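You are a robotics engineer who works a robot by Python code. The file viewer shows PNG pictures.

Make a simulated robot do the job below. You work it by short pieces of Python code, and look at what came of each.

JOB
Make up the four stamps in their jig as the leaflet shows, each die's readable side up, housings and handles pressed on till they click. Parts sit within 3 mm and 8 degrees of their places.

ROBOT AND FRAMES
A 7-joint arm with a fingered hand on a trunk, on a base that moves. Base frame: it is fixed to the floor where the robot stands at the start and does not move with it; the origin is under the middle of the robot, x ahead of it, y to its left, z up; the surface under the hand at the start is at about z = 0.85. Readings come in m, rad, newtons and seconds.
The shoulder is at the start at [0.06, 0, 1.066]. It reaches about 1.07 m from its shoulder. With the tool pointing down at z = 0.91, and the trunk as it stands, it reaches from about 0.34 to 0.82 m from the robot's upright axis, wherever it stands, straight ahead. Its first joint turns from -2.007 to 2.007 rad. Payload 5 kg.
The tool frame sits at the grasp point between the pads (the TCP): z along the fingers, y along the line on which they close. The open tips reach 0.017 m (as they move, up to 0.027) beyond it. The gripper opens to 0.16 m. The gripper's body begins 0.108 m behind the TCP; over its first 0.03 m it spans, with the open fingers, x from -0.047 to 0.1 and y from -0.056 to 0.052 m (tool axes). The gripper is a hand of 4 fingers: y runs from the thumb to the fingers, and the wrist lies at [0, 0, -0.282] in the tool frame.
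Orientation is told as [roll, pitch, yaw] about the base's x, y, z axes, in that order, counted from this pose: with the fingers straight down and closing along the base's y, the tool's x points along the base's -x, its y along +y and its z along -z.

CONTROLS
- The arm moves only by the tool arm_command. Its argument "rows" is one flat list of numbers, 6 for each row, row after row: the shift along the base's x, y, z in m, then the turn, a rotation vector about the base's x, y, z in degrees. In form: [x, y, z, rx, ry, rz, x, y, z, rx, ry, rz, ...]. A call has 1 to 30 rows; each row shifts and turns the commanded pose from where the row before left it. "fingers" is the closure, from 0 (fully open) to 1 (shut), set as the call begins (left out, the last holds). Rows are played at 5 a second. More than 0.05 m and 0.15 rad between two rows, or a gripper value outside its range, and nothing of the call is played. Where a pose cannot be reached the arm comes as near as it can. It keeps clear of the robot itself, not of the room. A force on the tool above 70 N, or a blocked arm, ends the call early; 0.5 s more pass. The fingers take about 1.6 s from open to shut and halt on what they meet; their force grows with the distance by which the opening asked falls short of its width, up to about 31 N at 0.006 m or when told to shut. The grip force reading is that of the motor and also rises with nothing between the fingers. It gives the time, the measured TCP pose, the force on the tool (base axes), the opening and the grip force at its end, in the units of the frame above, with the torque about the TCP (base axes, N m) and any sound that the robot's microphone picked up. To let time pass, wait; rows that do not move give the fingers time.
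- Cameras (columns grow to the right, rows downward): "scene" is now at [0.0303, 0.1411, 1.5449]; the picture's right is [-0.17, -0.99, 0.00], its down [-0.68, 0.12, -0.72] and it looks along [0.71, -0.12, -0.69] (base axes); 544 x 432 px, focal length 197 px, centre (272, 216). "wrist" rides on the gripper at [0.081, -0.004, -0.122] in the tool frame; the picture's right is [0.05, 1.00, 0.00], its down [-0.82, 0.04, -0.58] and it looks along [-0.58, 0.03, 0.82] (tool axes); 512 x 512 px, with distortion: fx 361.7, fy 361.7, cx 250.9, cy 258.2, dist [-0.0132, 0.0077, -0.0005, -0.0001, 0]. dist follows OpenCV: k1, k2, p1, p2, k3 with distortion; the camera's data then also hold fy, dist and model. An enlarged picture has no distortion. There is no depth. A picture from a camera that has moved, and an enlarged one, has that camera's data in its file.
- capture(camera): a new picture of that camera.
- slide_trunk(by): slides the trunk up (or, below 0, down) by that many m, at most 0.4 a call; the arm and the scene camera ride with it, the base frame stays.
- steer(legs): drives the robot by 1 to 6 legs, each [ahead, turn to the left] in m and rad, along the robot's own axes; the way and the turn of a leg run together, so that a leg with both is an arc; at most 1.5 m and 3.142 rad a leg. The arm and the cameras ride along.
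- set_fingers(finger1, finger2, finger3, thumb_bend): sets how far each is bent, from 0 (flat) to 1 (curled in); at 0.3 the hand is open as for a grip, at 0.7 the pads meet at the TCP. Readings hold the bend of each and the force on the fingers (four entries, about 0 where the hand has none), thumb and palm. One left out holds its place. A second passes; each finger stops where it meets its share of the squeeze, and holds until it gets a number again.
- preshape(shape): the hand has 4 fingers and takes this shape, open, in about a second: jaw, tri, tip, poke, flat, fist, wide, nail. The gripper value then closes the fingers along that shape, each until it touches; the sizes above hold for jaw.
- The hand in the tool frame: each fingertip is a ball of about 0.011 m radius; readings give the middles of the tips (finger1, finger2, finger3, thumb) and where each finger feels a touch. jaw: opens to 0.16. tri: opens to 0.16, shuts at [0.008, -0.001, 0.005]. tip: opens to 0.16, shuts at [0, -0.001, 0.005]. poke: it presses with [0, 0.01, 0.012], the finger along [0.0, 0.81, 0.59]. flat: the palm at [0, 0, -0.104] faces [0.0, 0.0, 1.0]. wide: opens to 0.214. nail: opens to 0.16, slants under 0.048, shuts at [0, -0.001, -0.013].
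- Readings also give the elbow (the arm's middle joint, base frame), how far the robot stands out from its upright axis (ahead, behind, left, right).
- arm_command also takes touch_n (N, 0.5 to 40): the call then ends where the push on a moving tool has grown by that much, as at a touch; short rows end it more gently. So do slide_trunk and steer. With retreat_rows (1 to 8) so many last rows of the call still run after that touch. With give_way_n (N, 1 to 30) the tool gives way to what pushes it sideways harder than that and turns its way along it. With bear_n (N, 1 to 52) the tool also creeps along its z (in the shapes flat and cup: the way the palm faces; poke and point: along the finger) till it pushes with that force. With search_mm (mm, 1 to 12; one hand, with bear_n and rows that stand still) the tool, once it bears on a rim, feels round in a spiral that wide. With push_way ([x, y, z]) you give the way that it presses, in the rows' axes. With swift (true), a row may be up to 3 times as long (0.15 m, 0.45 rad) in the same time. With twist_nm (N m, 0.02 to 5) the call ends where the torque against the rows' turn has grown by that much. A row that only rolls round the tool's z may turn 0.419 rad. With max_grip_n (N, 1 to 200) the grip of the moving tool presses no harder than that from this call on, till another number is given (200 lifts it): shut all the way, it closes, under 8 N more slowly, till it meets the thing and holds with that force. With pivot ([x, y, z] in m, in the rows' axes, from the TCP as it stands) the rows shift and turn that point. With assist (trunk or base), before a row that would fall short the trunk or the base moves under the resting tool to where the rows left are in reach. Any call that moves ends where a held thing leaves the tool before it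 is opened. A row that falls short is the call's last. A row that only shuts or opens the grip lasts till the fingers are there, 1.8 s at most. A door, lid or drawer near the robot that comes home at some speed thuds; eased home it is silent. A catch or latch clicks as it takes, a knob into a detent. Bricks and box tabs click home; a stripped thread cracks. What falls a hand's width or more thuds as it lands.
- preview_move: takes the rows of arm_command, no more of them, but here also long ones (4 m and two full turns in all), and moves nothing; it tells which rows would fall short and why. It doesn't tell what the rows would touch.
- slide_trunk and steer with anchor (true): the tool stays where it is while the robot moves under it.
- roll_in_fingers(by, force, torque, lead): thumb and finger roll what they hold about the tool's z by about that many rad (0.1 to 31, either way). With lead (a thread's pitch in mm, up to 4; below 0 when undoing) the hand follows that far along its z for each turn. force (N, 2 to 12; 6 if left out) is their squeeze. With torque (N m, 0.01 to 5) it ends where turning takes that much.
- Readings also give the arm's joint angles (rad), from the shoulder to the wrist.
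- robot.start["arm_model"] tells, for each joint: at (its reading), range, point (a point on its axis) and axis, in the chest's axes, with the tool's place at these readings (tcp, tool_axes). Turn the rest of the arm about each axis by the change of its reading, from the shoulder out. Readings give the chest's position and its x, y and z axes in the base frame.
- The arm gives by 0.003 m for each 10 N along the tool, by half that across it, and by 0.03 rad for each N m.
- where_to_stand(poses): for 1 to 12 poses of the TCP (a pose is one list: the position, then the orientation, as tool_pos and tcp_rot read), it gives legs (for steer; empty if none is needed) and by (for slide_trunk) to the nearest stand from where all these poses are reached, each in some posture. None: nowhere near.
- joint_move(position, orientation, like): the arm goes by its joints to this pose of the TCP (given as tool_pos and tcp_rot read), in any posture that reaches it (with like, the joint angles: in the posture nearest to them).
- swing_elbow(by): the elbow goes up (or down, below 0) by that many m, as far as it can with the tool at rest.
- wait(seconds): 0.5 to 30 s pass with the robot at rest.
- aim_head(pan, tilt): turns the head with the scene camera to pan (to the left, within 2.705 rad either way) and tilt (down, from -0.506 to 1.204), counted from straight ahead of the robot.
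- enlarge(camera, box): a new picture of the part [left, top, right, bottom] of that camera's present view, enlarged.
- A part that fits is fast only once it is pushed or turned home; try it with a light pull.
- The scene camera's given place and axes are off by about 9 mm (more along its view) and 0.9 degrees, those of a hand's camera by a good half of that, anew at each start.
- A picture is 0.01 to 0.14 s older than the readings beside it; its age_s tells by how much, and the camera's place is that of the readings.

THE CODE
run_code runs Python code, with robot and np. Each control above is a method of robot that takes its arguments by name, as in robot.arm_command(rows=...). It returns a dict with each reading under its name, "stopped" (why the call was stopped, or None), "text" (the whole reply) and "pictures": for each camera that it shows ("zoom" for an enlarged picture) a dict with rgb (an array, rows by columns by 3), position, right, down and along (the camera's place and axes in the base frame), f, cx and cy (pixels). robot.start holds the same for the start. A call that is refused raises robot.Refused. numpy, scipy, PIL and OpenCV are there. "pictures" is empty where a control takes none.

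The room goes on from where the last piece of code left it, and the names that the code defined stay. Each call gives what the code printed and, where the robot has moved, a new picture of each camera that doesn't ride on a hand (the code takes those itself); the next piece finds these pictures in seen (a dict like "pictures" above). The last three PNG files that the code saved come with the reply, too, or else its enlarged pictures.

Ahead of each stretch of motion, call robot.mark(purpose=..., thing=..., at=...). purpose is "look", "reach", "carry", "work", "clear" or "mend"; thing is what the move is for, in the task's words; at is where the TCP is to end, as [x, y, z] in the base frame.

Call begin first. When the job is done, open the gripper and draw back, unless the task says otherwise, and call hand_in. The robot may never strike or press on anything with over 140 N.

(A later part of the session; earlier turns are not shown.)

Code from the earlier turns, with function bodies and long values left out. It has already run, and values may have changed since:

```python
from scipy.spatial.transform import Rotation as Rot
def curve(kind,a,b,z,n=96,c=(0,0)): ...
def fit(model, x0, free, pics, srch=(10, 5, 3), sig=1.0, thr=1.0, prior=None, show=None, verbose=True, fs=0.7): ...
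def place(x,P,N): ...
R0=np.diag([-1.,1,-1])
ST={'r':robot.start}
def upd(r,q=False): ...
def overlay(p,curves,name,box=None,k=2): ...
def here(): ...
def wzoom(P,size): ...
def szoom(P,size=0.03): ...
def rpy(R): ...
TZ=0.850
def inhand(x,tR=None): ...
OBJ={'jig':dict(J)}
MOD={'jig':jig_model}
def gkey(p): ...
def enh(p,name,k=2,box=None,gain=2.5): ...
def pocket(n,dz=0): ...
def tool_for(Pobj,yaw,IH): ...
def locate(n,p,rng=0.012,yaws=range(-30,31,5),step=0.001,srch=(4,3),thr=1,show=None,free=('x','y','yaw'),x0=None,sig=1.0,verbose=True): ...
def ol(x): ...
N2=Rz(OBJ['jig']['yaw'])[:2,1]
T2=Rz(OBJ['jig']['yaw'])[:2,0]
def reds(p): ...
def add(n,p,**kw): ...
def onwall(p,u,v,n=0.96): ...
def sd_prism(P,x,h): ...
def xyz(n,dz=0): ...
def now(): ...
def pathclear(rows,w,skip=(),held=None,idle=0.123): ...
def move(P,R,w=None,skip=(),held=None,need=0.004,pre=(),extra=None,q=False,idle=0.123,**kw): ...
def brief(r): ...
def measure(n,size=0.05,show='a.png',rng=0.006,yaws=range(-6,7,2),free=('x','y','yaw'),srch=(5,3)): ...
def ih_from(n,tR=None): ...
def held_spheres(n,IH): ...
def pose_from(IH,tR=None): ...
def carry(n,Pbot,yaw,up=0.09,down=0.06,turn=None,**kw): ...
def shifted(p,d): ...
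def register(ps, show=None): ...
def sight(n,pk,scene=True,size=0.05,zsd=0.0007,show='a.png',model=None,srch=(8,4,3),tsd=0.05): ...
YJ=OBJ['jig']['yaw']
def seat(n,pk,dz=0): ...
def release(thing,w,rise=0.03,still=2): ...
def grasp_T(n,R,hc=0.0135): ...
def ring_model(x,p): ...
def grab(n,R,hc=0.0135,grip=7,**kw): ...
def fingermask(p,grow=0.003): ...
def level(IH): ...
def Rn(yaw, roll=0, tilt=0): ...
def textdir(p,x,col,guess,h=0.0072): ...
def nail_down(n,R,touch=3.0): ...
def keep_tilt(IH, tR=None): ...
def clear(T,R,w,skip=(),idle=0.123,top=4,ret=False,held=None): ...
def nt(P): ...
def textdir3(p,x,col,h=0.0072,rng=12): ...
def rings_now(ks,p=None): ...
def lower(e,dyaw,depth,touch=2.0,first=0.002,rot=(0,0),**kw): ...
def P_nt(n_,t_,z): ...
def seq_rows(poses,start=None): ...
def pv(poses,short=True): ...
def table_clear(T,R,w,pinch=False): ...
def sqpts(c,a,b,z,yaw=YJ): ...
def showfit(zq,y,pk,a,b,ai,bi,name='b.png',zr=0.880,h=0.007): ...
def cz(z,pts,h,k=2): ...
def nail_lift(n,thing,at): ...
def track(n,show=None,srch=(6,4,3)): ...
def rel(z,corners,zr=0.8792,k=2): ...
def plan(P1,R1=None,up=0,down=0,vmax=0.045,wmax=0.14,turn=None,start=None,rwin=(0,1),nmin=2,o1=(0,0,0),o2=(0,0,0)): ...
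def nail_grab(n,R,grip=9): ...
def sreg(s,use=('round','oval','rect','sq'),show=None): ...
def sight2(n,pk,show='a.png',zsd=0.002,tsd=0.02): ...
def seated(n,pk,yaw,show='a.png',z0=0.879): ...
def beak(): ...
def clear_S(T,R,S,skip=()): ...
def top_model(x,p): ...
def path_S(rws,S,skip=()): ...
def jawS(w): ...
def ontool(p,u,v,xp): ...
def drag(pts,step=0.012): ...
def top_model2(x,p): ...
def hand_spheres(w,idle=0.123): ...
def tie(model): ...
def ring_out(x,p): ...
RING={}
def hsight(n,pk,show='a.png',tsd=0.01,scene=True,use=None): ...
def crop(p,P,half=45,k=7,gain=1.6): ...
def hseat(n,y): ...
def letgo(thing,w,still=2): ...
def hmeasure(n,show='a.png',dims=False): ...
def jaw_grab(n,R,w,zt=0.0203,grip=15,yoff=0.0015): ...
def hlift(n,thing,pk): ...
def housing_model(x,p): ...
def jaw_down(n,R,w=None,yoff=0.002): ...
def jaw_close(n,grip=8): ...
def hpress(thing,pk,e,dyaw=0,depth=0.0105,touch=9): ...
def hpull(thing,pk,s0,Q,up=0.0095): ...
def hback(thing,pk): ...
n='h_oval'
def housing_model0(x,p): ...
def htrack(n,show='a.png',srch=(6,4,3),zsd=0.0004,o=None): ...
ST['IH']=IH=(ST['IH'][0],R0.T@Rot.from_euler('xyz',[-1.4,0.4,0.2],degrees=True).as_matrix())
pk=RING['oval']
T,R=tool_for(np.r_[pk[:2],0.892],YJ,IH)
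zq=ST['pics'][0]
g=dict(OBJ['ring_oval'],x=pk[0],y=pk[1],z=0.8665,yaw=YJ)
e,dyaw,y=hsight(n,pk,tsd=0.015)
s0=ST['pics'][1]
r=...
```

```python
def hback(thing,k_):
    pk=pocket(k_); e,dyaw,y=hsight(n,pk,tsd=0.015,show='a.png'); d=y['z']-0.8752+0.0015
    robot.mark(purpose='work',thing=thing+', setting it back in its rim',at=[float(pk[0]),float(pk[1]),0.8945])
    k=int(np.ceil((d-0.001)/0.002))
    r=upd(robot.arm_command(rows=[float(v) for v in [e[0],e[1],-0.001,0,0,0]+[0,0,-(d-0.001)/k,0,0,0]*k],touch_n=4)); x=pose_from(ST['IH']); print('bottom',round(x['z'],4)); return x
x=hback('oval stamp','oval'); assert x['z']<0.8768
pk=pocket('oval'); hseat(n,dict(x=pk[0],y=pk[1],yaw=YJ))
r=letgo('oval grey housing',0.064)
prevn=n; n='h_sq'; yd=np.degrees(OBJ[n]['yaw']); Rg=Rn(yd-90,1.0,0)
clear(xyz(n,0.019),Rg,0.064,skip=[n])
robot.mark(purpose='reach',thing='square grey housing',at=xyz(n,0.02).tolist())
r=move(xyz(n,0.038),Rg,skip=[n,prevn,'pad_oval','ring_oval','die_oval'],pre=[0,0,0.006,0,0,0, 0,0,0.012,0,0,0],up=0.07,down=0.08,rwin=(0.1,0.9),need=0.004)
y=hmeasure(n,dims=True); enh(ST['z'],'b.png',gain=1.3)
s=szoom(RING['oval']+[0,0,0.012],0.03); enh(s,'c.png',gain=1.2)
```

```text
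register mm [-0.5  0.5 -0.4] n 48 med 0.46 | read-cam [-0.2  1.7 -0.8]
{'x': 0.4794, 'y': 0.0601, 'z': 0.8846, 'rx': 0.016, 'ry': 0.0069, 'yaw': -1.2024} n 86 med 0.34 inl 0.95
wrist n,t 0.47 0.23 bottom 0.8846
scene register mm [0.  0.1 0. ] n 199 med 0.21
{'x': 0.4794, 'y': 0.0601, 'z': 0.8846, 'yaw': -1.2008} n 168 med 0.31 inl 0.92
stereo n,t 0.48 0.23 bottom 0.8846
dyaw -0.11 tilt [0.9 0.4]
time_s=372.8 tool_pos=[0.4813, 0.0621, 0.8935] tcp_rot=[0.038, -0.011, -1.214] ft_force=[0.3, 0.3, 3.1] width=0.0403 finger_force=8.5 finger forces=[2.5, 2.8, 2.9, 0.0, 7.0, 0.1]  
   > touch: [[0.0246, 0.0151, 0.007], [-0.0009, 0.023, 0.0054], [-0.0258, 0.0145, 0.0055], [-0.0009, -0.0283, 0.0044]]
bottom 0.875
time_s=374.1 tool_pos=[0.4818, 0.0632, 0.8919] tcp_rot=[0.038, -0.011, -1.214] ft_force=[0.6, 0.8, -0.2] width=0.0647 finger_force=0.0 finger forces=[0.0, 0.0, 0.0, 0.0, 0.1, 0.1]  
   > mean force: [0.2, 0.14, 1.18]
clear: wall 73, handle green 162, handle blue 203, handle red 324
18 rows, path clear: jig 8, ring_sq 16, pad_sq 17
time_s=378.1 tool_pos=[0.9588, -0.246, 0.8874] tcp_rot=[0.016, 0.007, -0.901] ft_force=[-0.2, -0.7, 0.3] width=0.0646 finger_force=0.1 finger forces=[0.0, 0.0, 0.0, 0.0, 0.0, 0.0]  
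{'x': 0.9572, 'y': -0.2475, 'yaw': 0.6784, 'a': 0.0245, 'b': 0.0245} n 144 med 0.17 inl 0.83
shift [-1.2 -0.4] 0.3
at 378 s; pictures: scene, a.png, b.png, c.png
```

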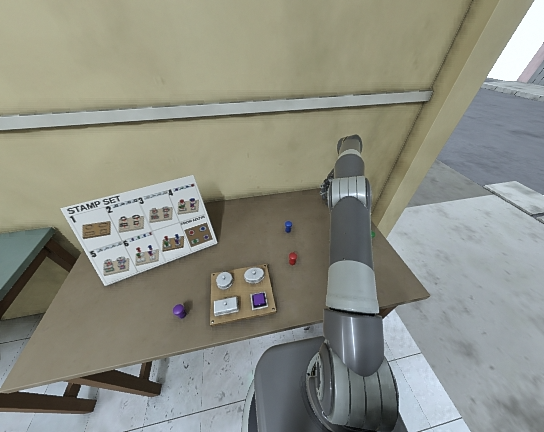

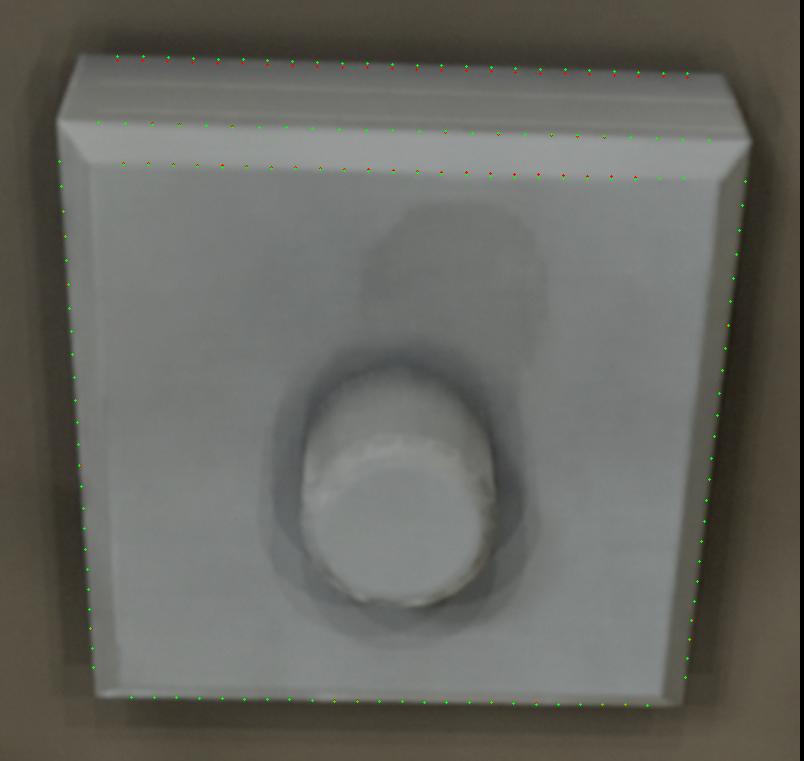

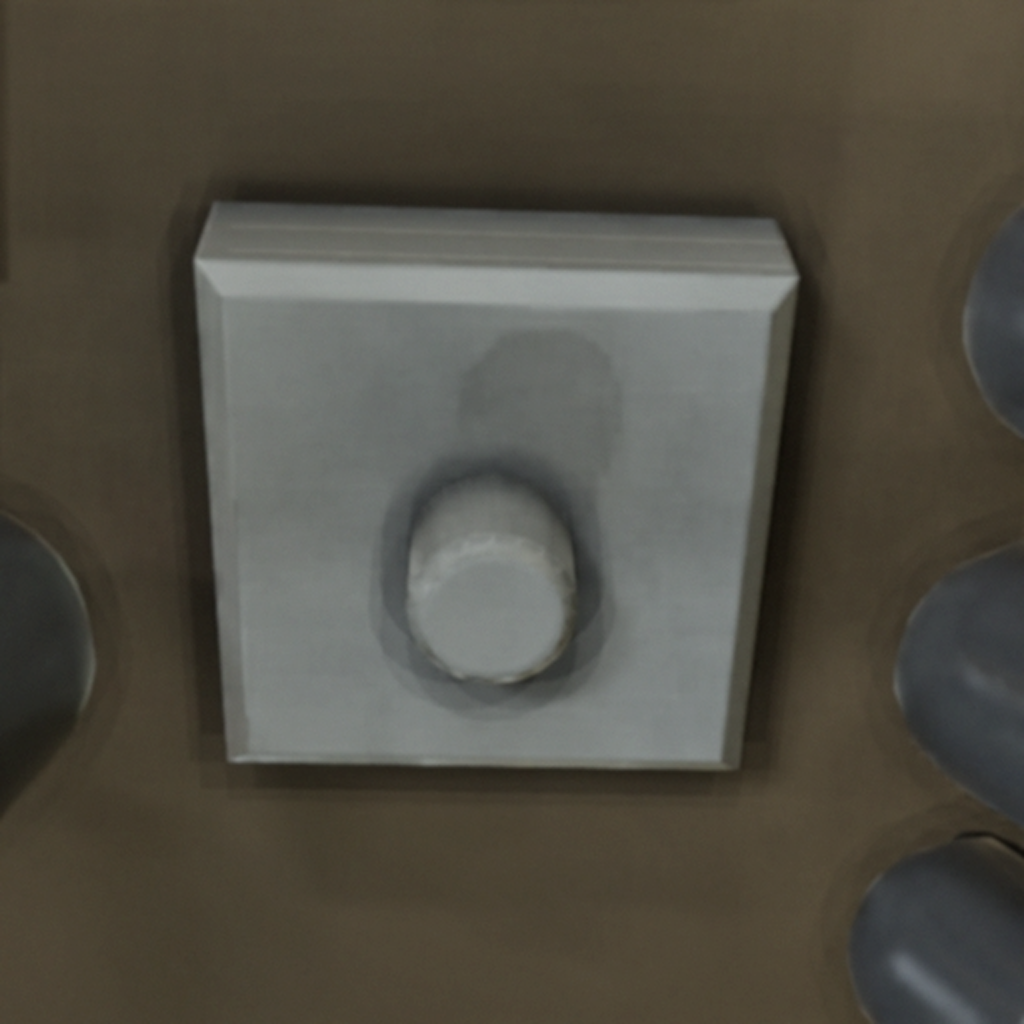

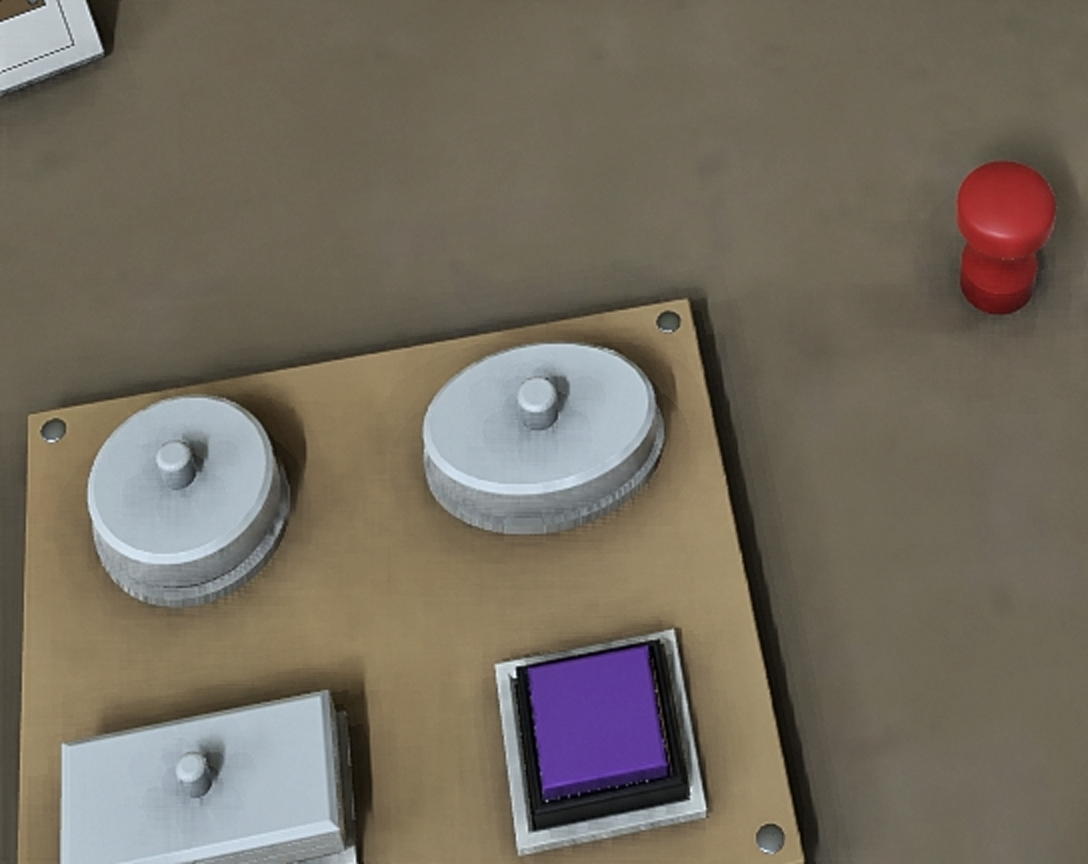

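```python
OBJ[n].update(a=0.0244,b=0.0244)
Rg=Rn(np.degrees(OBJ[n]['yaw'])-90,1.0,0)
r=jaw_down(n,Rg); assert now()[0][2]<TZ+0.0215
r=jaw_close(n); y=htrack(n,'b.png')
y=hlift(n,'square grey housing',RING['sq'])
```

```text
time_s=380.5 tool_pos=[0.9598, -0.2453, 0.8691] tcp_rot=[0.017, -0.006, -0.892] ft_force=[1.0, 0.6, 0.1] width=0.0645 finger_force=0.1 finger forces=[0.0, 0.0, 0.0, 0.0, 1.0, 0.0] STOP: stopped in row 10: the force on the tool changed by as much as was ask
   > touch: [-, -, -, [0.0056, -0.0505, 0.0184]]
at mm [ 2.2  1.4 18.9]
time_s=382.4 tool_pos=[0.9596, -0.2454, 0.8693] tcp_rot=[0.017, -0.006, -0.892] ft_force=[-0.9, -0.8, 1.2] width=0.043 finger_force=8.0 finger forces=[1.9, 2.3, 2.6, 0.1, 8.1, 0.1]  
   > mean force: [-0.33, -0.21, 1.48]
   > touch: [[0.0254, 0.0232, 0.0057], [-0.001, 0.0229, 0.0066], [-0.0241, 0.0223, 0.0058], [0.0008, -0.029, 0.0071]]
[[0.0299, 0.0292, 0.0058], [-0.0005, 0.0317, 0.0061], [-0.0299, 0.0286, 0.0065], [-0.0002, -0.036, 0.0046]]
{'x': 0.9558, 'y': -0.2464, 'z': 0.85, 'rx': 0.0192, 'ry': 0.0148, 'yaw': 0.6733} n 112 med 0.15 inl 0.91
in hand [ 1.6 -3.7 18.8] rot [ 1.7  1.  89.6]
time_s=383.6 tool_pos=[0.9593, -0.2445, 0.8834] tcp_rot=[0.021, -0.008, -0.893] ft_force=[-0.1, -0.5, -0.8] width=0.0433 finger_force=8.2 finger forces=[1.8, 2.5, 2.7, 0.0, 6.8, 0.0]  
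   > touch: [[0.0249, 0.0232, 0.0054], [0.0, 0.0226, 0.0061], [-0.0239, 0.0212, 0.0062], [-0.0006, -0.0258, 0.0053]]
[[0.0299, 0.0292, 0.0058], [-0.0005, 0.0317, 0.0061], [-0.0305, 0.0287, 0.0063], [-0.0002, -0.036, 0.0046]]
{'x': 0.9557, 'y': -0.2459, 'z': 0.8649, 'rx': 0.0267, 'ry': 0.0129, 'yaw': 0.6739} n 115 med 0.17 inl 0.93
in hand [ 1.9 -3.8 18.4] rot [ 2.1  0.9 89.7]
at 384 s; pictures: scene, b.png, a.png
```

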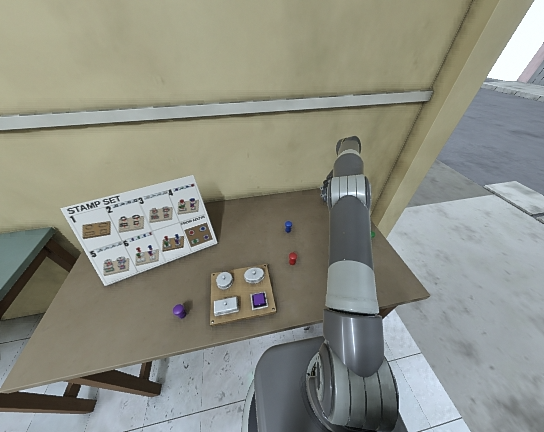

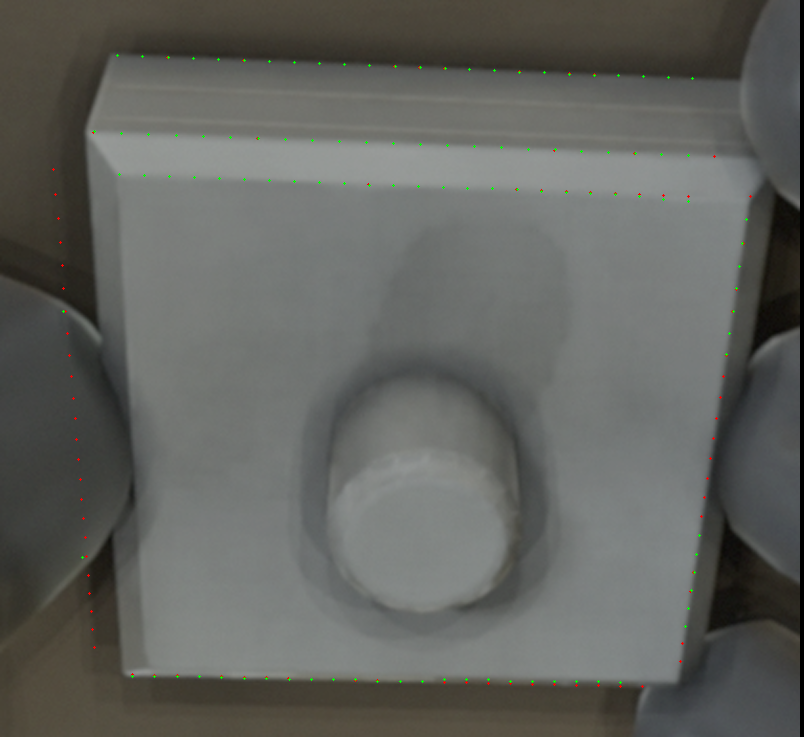

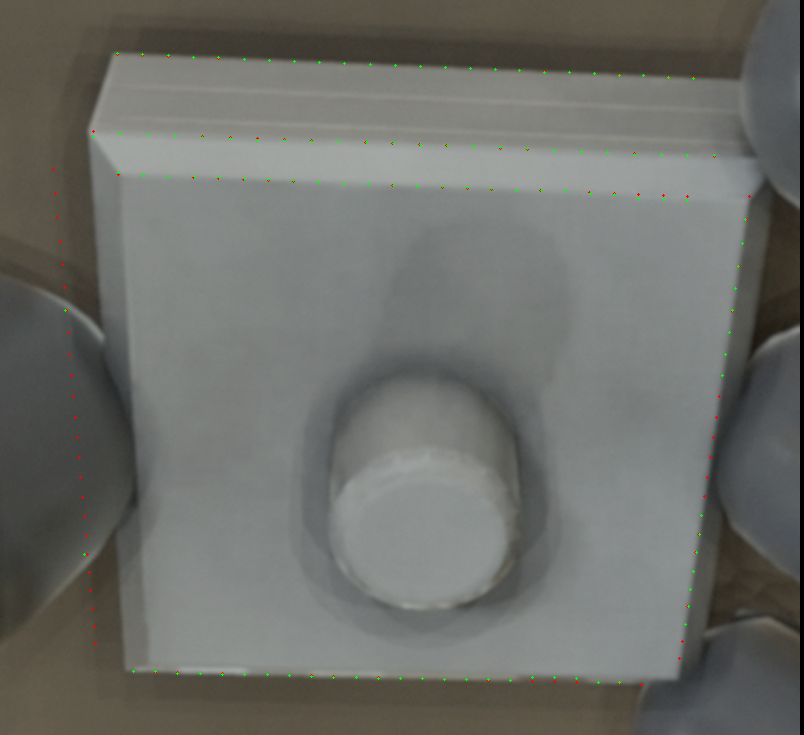

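```python
import inspect
ST['IH']=(np.array([0.0018,-0.0017,0.0186]),R0.T@Rot.from_euler('xyz',[1.0,0.3,89.7],degrees=True).as_matrix())
x0=dict(OBJ[n],**pose_from(ST['IH'],here()),sg=-1,sb=-1); z=fingermask(wzoom([x0['x'],x0['y'],x0['z']+0.008],OBJ[n]['a']+0.018),0.001)
y=fit(MOD[n],x0,['x','y','z','rx','ry','yaw'],[z],srch=(5,4,3),thr=0.7,show='a.png',prior={'z':(x0['z'],0.0004),'rx':(x0['rx'],0.008),'ry':(x0['ry'],0.008)})
ih=inhand(y)
print(OBJ[n]); print(ST['r']['text'])
pk=RING['sq']; T,R=tool_for(np.r_[pk[:2],0.892],YJ+np.pi/2,ST['IH']); print(T,np.degrees(rpy(R)))
```

```text
{'x': 0.9576, 'y': -0.2445, 'z': 0.8648, 'rx': 0.0182, 'ry': 0.024, 'yaw': 0.6666} n 114 med 0.17 inl 0.88
in hand [ 1.9 -1.5 18.5] rot [ 2.1  1.7 89.3]
{'k': 'r', 'x': np.float64(0.9574973751995112), 'y': np.float64(-0.24671523500871284), 'z': 0.85, 'yaw': np.float64(0.6784172280817453), 'a': 0.0244, 'b': 0.0244, 'h': 0.0133, 'col': None, '_med': np.float64(0.167613876979755), '_n': 144, 'c': 0.0021}
time_s: 383.6
tool_pos: [0.9593, -0.2445, 0.8834]
tcp_rot: [0.021, -0.008, -0.893]
ft_force: [-0.1, -0.5, -0.8]
ft_torque: [0.01, 0.0, 0.0]
width: 0.0433
finger_force: 8.2
shape: jaw
bend: [0.6, 0.6, 0.61, 0.58]
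finger forces: [1.8, 2.5, 2.7, 0.0, 6.8, 0.0]
fingertips: [[0.0299, 0.0292, 0.0058], [-0.0005, 0.0317, 0.0061], [-0.0305, 0.0287, 0.0063], [-0.0002, -0.036, 0.0046]]
touch: [[0.0249, 0.0232, 0.0054], [0.0, 0.0226, 0.0061], [-0.0239, 0.0212, 0.0062], [-0.0006, -0.0258, 0.0053]]
joint angles: [0.279, 1.084, -0.332, 0.733, -0.164, 1.599, -1.319]
elbow: [0.5662, -0.1961, 1.2119]
joints allow a turn about the tool's z of: [4.712, -1.745]
trunk travel left (down, up): [-0.673, 0.317]
robot x, y, heading: [0.1486, -0.2247, 0.34]
stands out: [0.842, 0.302, 0.345, 0.355]
chest position: [0.1497, -0.2235, 1.0633]
chest axes: [[0.9428, 0.3334, -0.0002], [-0.3334, 0.9428, 0.0001], [0.0002, 0.0, 1.0]]
head pan, tilt: [-0.171, 0.763]
[0.39741781 0.02328748 0.91063712] [  0.29475946  -1.00155707 -68.61094307]
at 384 s; pictures: a.png
```

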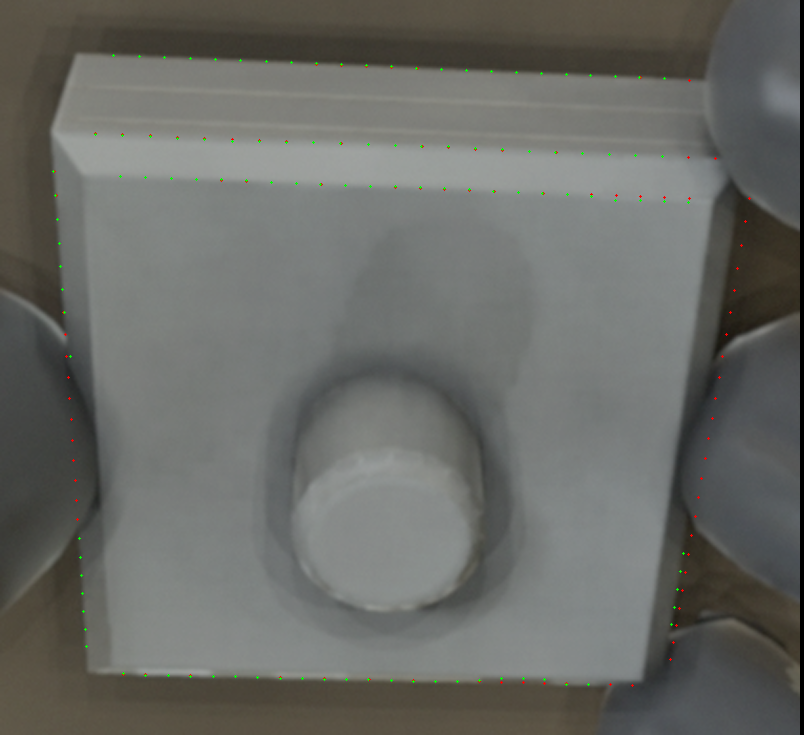

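```python
ST['IH']=(np.array([0.0019,-0.0018,0.0185]),R0.T@Rot.from_euler('xyz',[1.4,0.9,89.5],degrees=True).as_matrix())
thing='square grey housing'
pk=RING['sq']; T,R=tool_for(np.r_[pk[:2],0.892],YJ+np.pi/2,ST['IH']); print(T,np.degrees(rpy(R)))
robot.mark(purpose='carry',thing=thing,at=[float(v) for v in T])
r=move(T,R,skip=[n],held=held_spheres(n,ST['IH']),up=0.08,down=0.045,vmax=0.036,need=0.003,rwin=(0.1,0.85))
print(r['touch'] if 'touch' in r else r['text'])
ST['use']=['sq']; e,dyaw,y=hsight(n,pk)
```

```text
[0.39732471 0.0232891  0.91056676] [  0.88774762  -1.40780025 -68.41089553]
20 rows, path clear: pad_sq 6, ring_sq 11, die_sq 18
time_s=387.9 tool_pos=[0.3985, 0.0241, 0.9108] tcp_rot=[0.011, -0.026, -1.193] ft_force=[0.5, 0.4, -0.5] width=0.0428 finger_force=8.3 finger forces=[2.1, 2.3, 2.9, 0.0, 6.6, 0.0]  
   > touch: [[0.0252, 0.0231, 0.0062], [0.0001, 0.0235, 0.0066], [-0.0226, 0.0225, 0.0065], [0.0, -0.0262, 0.0041]]
[[0.0252, 0.0231, 0.0062], [0.0001, 0.0235, 0.0066], [-0.0226, 0.0225, 0.0065], [0.0, -0.0262, 0.0041]]
register mm [-0.4 -0.3 -0.2] n 58 med 0.32 | read-cam [ 0.9  1.2 -0.4]
{'x': 0.3959, 'y': 0.0239, 'z': 0.8924, 'rx': 0.0187, 'ry': 0.0046, 'yaw': 0.3775} n 103 med 0.3 inl 0.9
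wrist n,t -0.41 -0.31 bottom 0.8924
scene register mm [0.  0.2 0. ] n 158 med 0.39
{'x': 0.3958, 'y': 0.0238, 'z': 0.8921, 'yaw': 0.3774} n 145 med 0.4 inl 0.85
stereo n,t -0.32 -0.44 bottom 0.8921
dyaw -0.54 tilt [1.1 0.3]
at 388 s; pictures: scene, a.png
```

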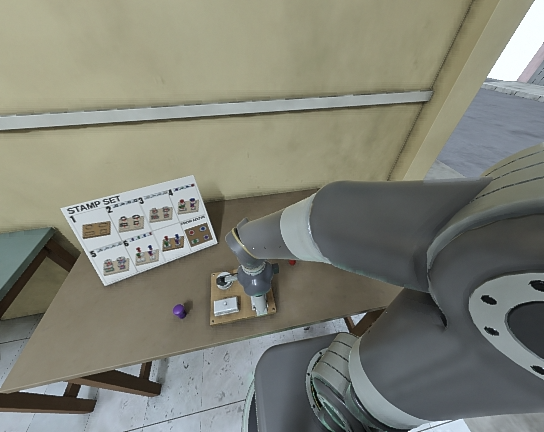

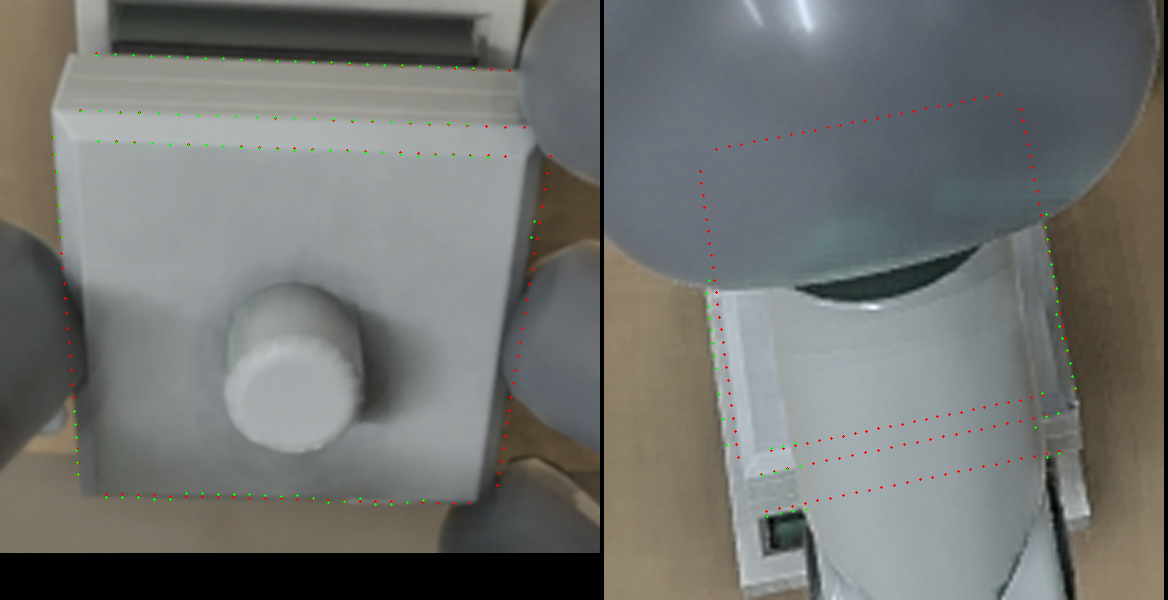

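```python
ST['IH']=inhand(y,ST['tR']); e2=e+0.0002*N2
lower(e2,dyaw,y['z']-0.8823,touch=3.5)
e,dyaw,y=hsight(n,pk); s0=ST['pics'][1]
```

```text
in hand [ 2.1 -1.1 18.8] rot [ 2.6  0.5 89.9]
time_s=389.3 tool_pos=[0.3982, 0.0247, 0.9017] tcp_rot=[0.011, -0.023, -1.201] ft_force=[-0.2, 0.4, -0.5] width=0.0428 finger_force=7.9 finger forces=[2.2, 2.3, 2.9, 0.0, 6.6, 0.0]  
   > touch: [[0.0244, 0.0229, 0.0056], [0.0, 0.0234, 0.0063], [-0.0233, 0.0227, 0.0058], [0.0004, -0.026, 0.004]]
part at {'x': 0.3967, 'y': 0.0255, 'z': 0.8828, 'yaw': 0.3676, 'rx': 0.0202, 'ry': 0.0065}
register mm [-1.2 -1.1 -0. ] n 51 med 0.3 | read-cam [ 0.2  0.8 -0. ]
{'x': 0.3954, 'y': 0.0241, 'z': 0.8829, 'rx': 0.0208, 'ry': 0.0073, 'yaw': 0.367} n 104 med 0.3 inl 0.96
wrist n,t -0.02 -0.0 bottom 0.8829
scene register mm [-0.1  0.2  0. ] n 150 med 0.34
{'x': 0.3954, 'y': 0.0238, 'z': 0.8824, 'yaw': 0.3675} n 148 med 0.37 inl 0.88
stereo n,t 0.12 -0.21 bottom 0.8824
dyaw 0.03 tilt [1.2 0.4]
at 389 s; pictures: scene, a.png
```

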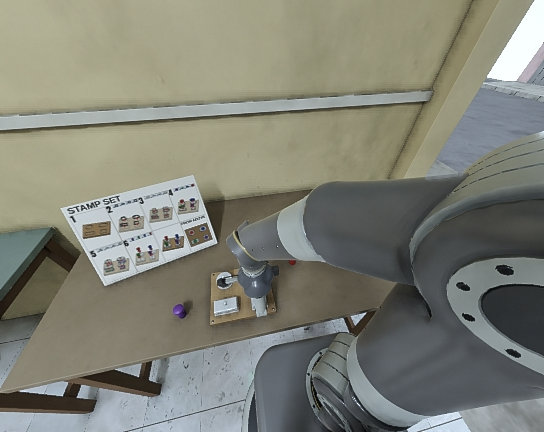

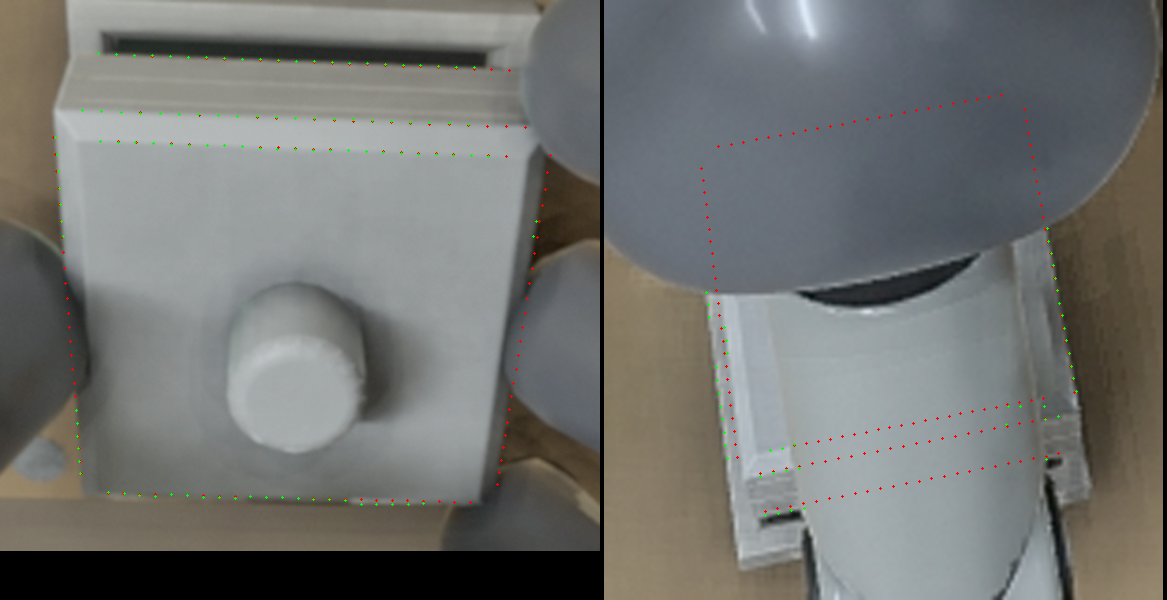

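```python
ST['IH']=inhand(y,ST['tR'])
r=hpress(thing,pk,e+0.0001*N2,dyaw)
print(r['text'][:600])
z=wzoom(pk+[0,0,0.02],0.055); enh(z,'b.png',gain=1.4)
```

```text
in hand [ 1.9 -1.3 19.2] rot [ 2.6  0.5 89.9]
time_s=391.6 tool_pos=[0.3983, 0.0237, 0.8934] tcp_rot=[0.011, -0.023, -1.201] ft_force=[0.4, -0.4, 3.6] width=0.0441 finger_force=7.3 finger forces=[2.6, 3.3, 3.2, 0.0, 8.2, 0.1] STOP: stopped in row 8: the force on the tool changed by as much as was aske
   > touch: [[0.0247, 0.0236, 0.0072], [-0.0003, 0.0231, 0.0047], [-0.0235, 0.0229, 0.0064], [0.0, -0.0259, 0.0042]]
   > heard: snap
bottom 0.8744 [[0.0295, 0.0303, 0.0059], [0.0004, 0.0309, 0.0051], [-0.0297, 0.0273, 0.0061], [-0.0002, -0.036, 0.0046]]
time_s: 391.6
tool_pos: [0.3983, 0.0237, 0.8934]
tcp_rot: [0.011, -0.023, -1.201]
ft_force: [0.4, -0.4, 3.6]
ft_torque: [-0.04, -0.01, 0.0]
width: 0.0441
finger_force: 7.3
shape: jaw
bend: [0.61, 0.6, 0.62, 0.58]
finger forces: [2.6, 3.3, 3.2, 0.0, 8.2, 0.1]
fingertips: [[0.0295, 0.0303, 0.0059], [0.0004, 0.0309, 0.0051], [-0.0297, 0.0273, 0.0061], [-0.0002, -0.036, 0.0046]]
touch: [[0.0247, 0.0236, 0.0072], [-0.0003, 0.0231, 0.0047], [-0.0235, 0.0229, 0.0064], [0.0, -0.0259, 0.0042]]
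joint angles: [-0.593, -0.059, -0.038, 2.505, -0.255, 0.812, 0.346]
elbow: [0.2172, -0.1926, 1.4486]
joints al
at 392 s; pictures: scene, b.png
```

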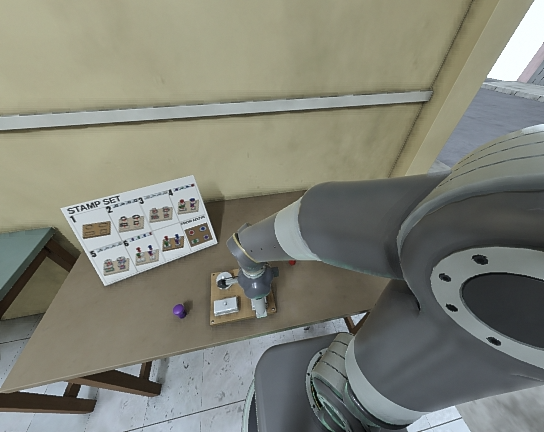

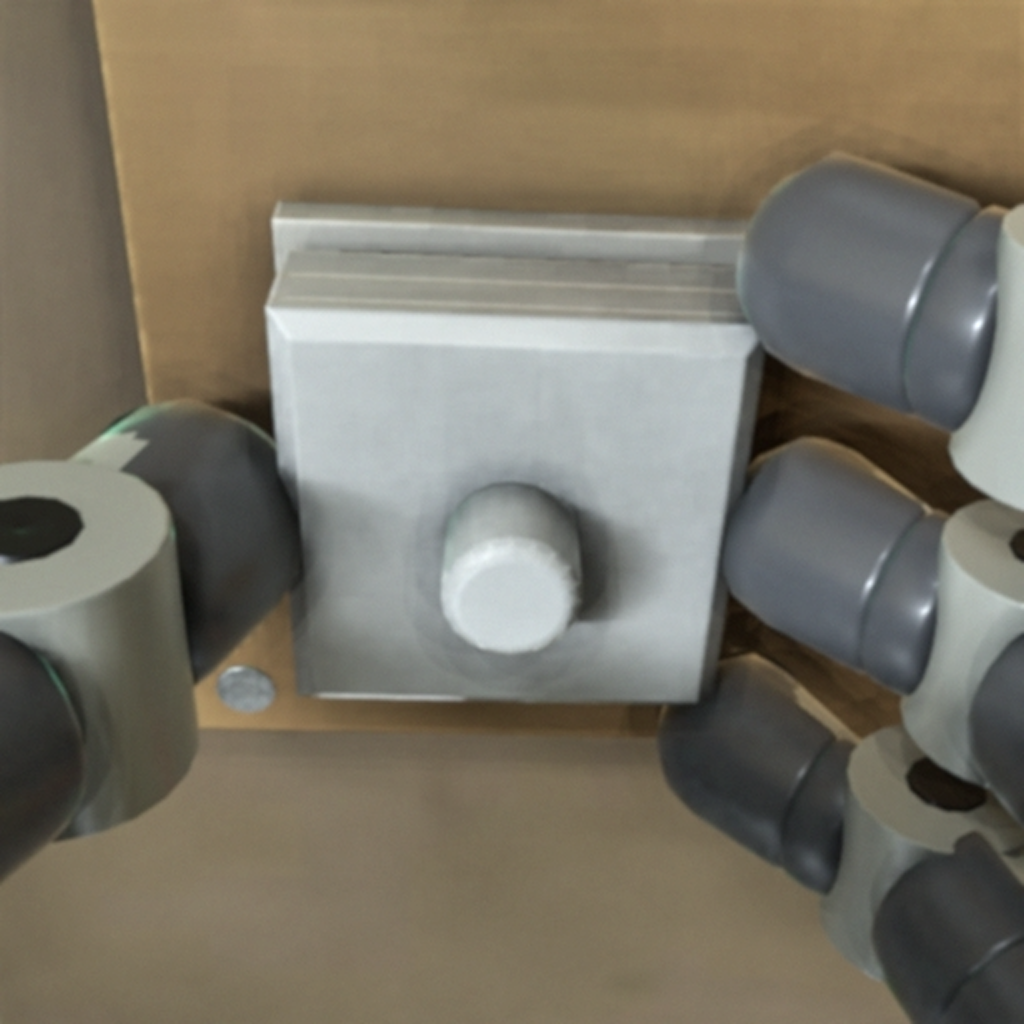

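```python
Q=pk+np.r_[-0.022*N2+0.018*T2,0.008]
r=hpull(thing,pk,s0,Q,up=0.0095)
```

```text
time_s=392.6 tool_pos=[0.3968, 0.0242, 0.9044] tcp_rot=[0.011, -0.023, -1.201] ft_force=[0.4, -0.7, 0.6] width=0.0441 finger_force=7.8 finger forces=[2.6, 3.3, 3.0, 0.0, 7.6, 0.1]  
   > touch: [[0.0249, 0.0222, 0.0064], [-0.0001, 0.0229, 0.005], [-0.023, 0.0231, 0.0064], [-0.0003, -0.0261, 0.004]]
bottom 0.8844
at 393 s; pictures: scene, a.png, b.png
```

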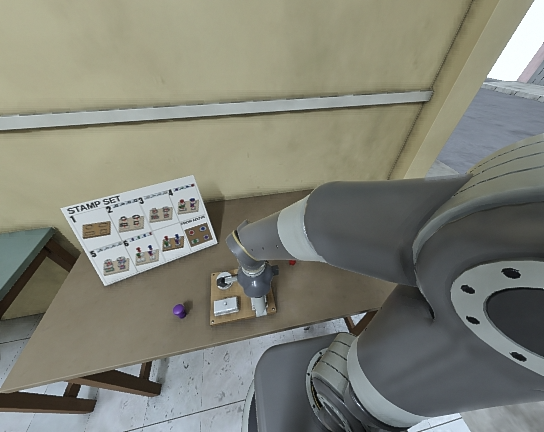

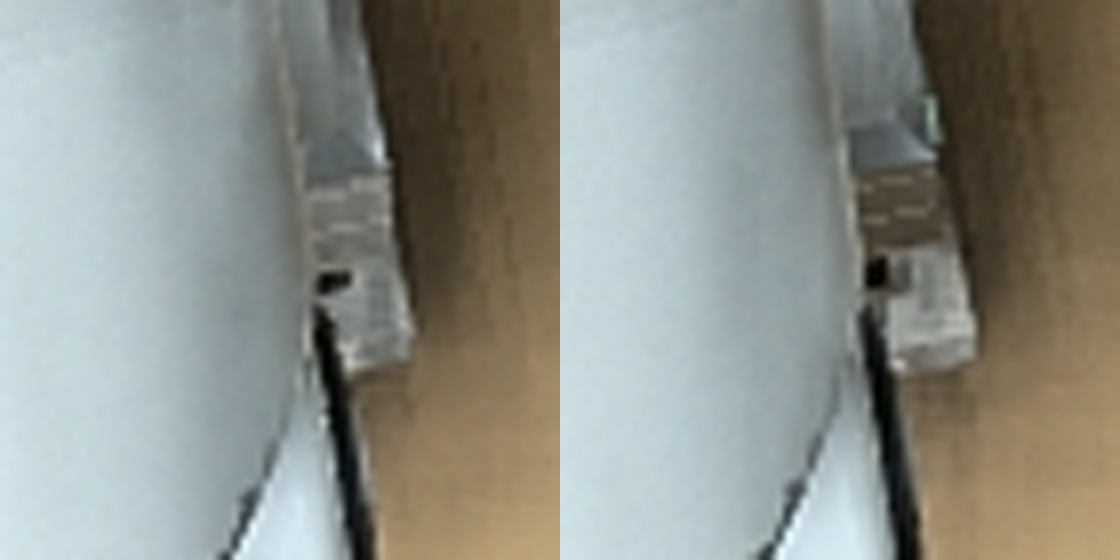

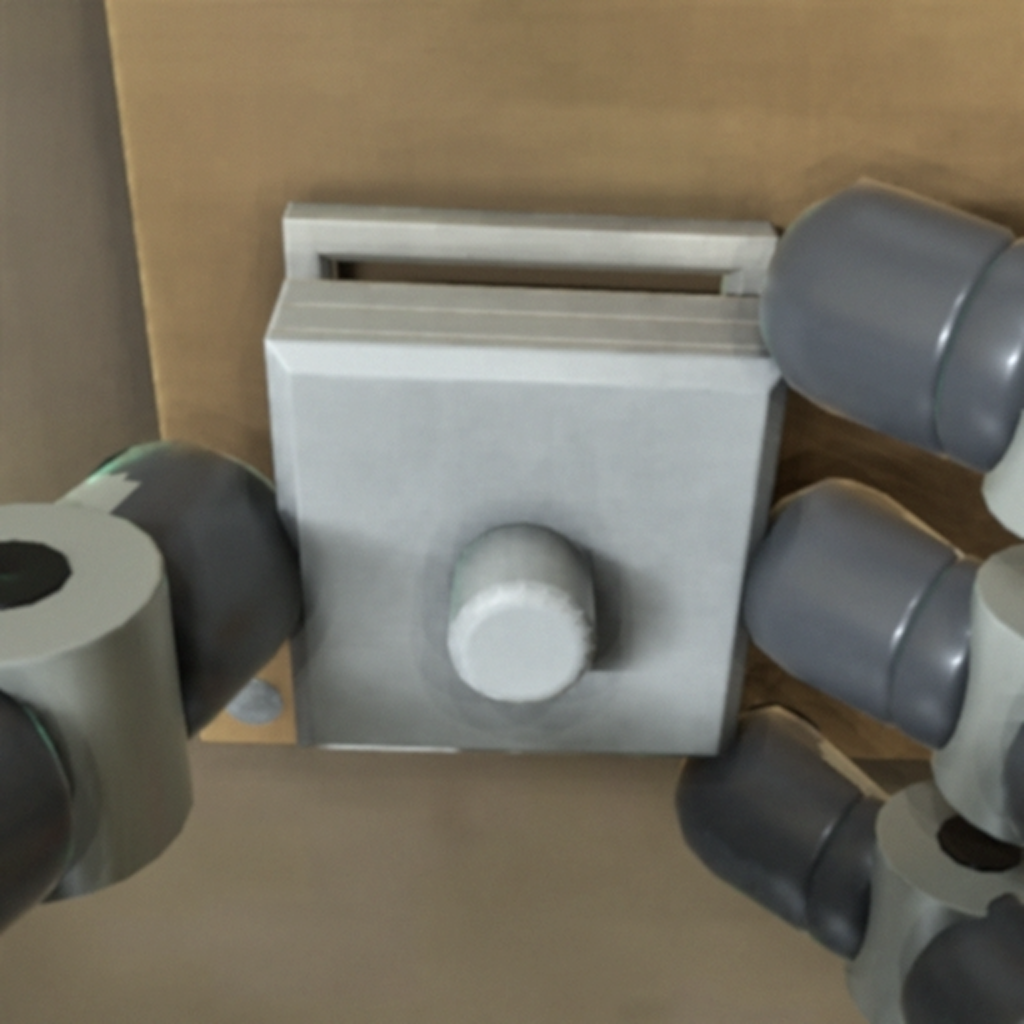

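```python
x=hback(thing,'sq')
z=wzoom(pk+[0,0,0.02],0.055); enh(z,'b.png',gain=1.4)
```

```text
register mm [-1.2 -0.3  0.7] n 49 med 0.3 | read-cam [-1.2  0.2  1.4]
{'x': 0.3951, 'y': 0.0244, 'z': 0.8845, 'rx': 0.0314, 'ry': 0.0072, 'yaw': 0.3679} n 106 med 0.29 inl 0.92
wrist n,t -0.23 0.37 bottom 0.8845
scene register mm [-0.   0.1  0. ] n 145 med 0.35
{'x': 0.3951, 'y': 0.0245, 'z': 0.8847, 'yaw': 0.3684} n 139 med 0.31 inl 0.91
stereo n,t -0.27 0.46 bottom 0.8847
dyaw -0.02 tilt [1.8 0.4]
time_s=394.6 tool_pos=[0.3971, 0.0237, 0.894] tcp_rot=[0.011, -0.023, -1.201] ft_force=[0.0, 0.0, 2.3] width=0.0435 finger_force=7.8 finger forces=[2.7, 2.7, 3.2, 0.0, 7.4, 0.1] STOP: stopped in row 6: the force on the tool changed by as much as was aske
   > touch: [[0.0251, 0.0233, 0.0053], [0.0002, 0.0233, 0.0064], [-0.0235, 0.0226, 0.0056], [0.0002, -0.026, 0.0045]]
bottom 0.8753
at 395 s; pictures: scene, a.png, b.png
```

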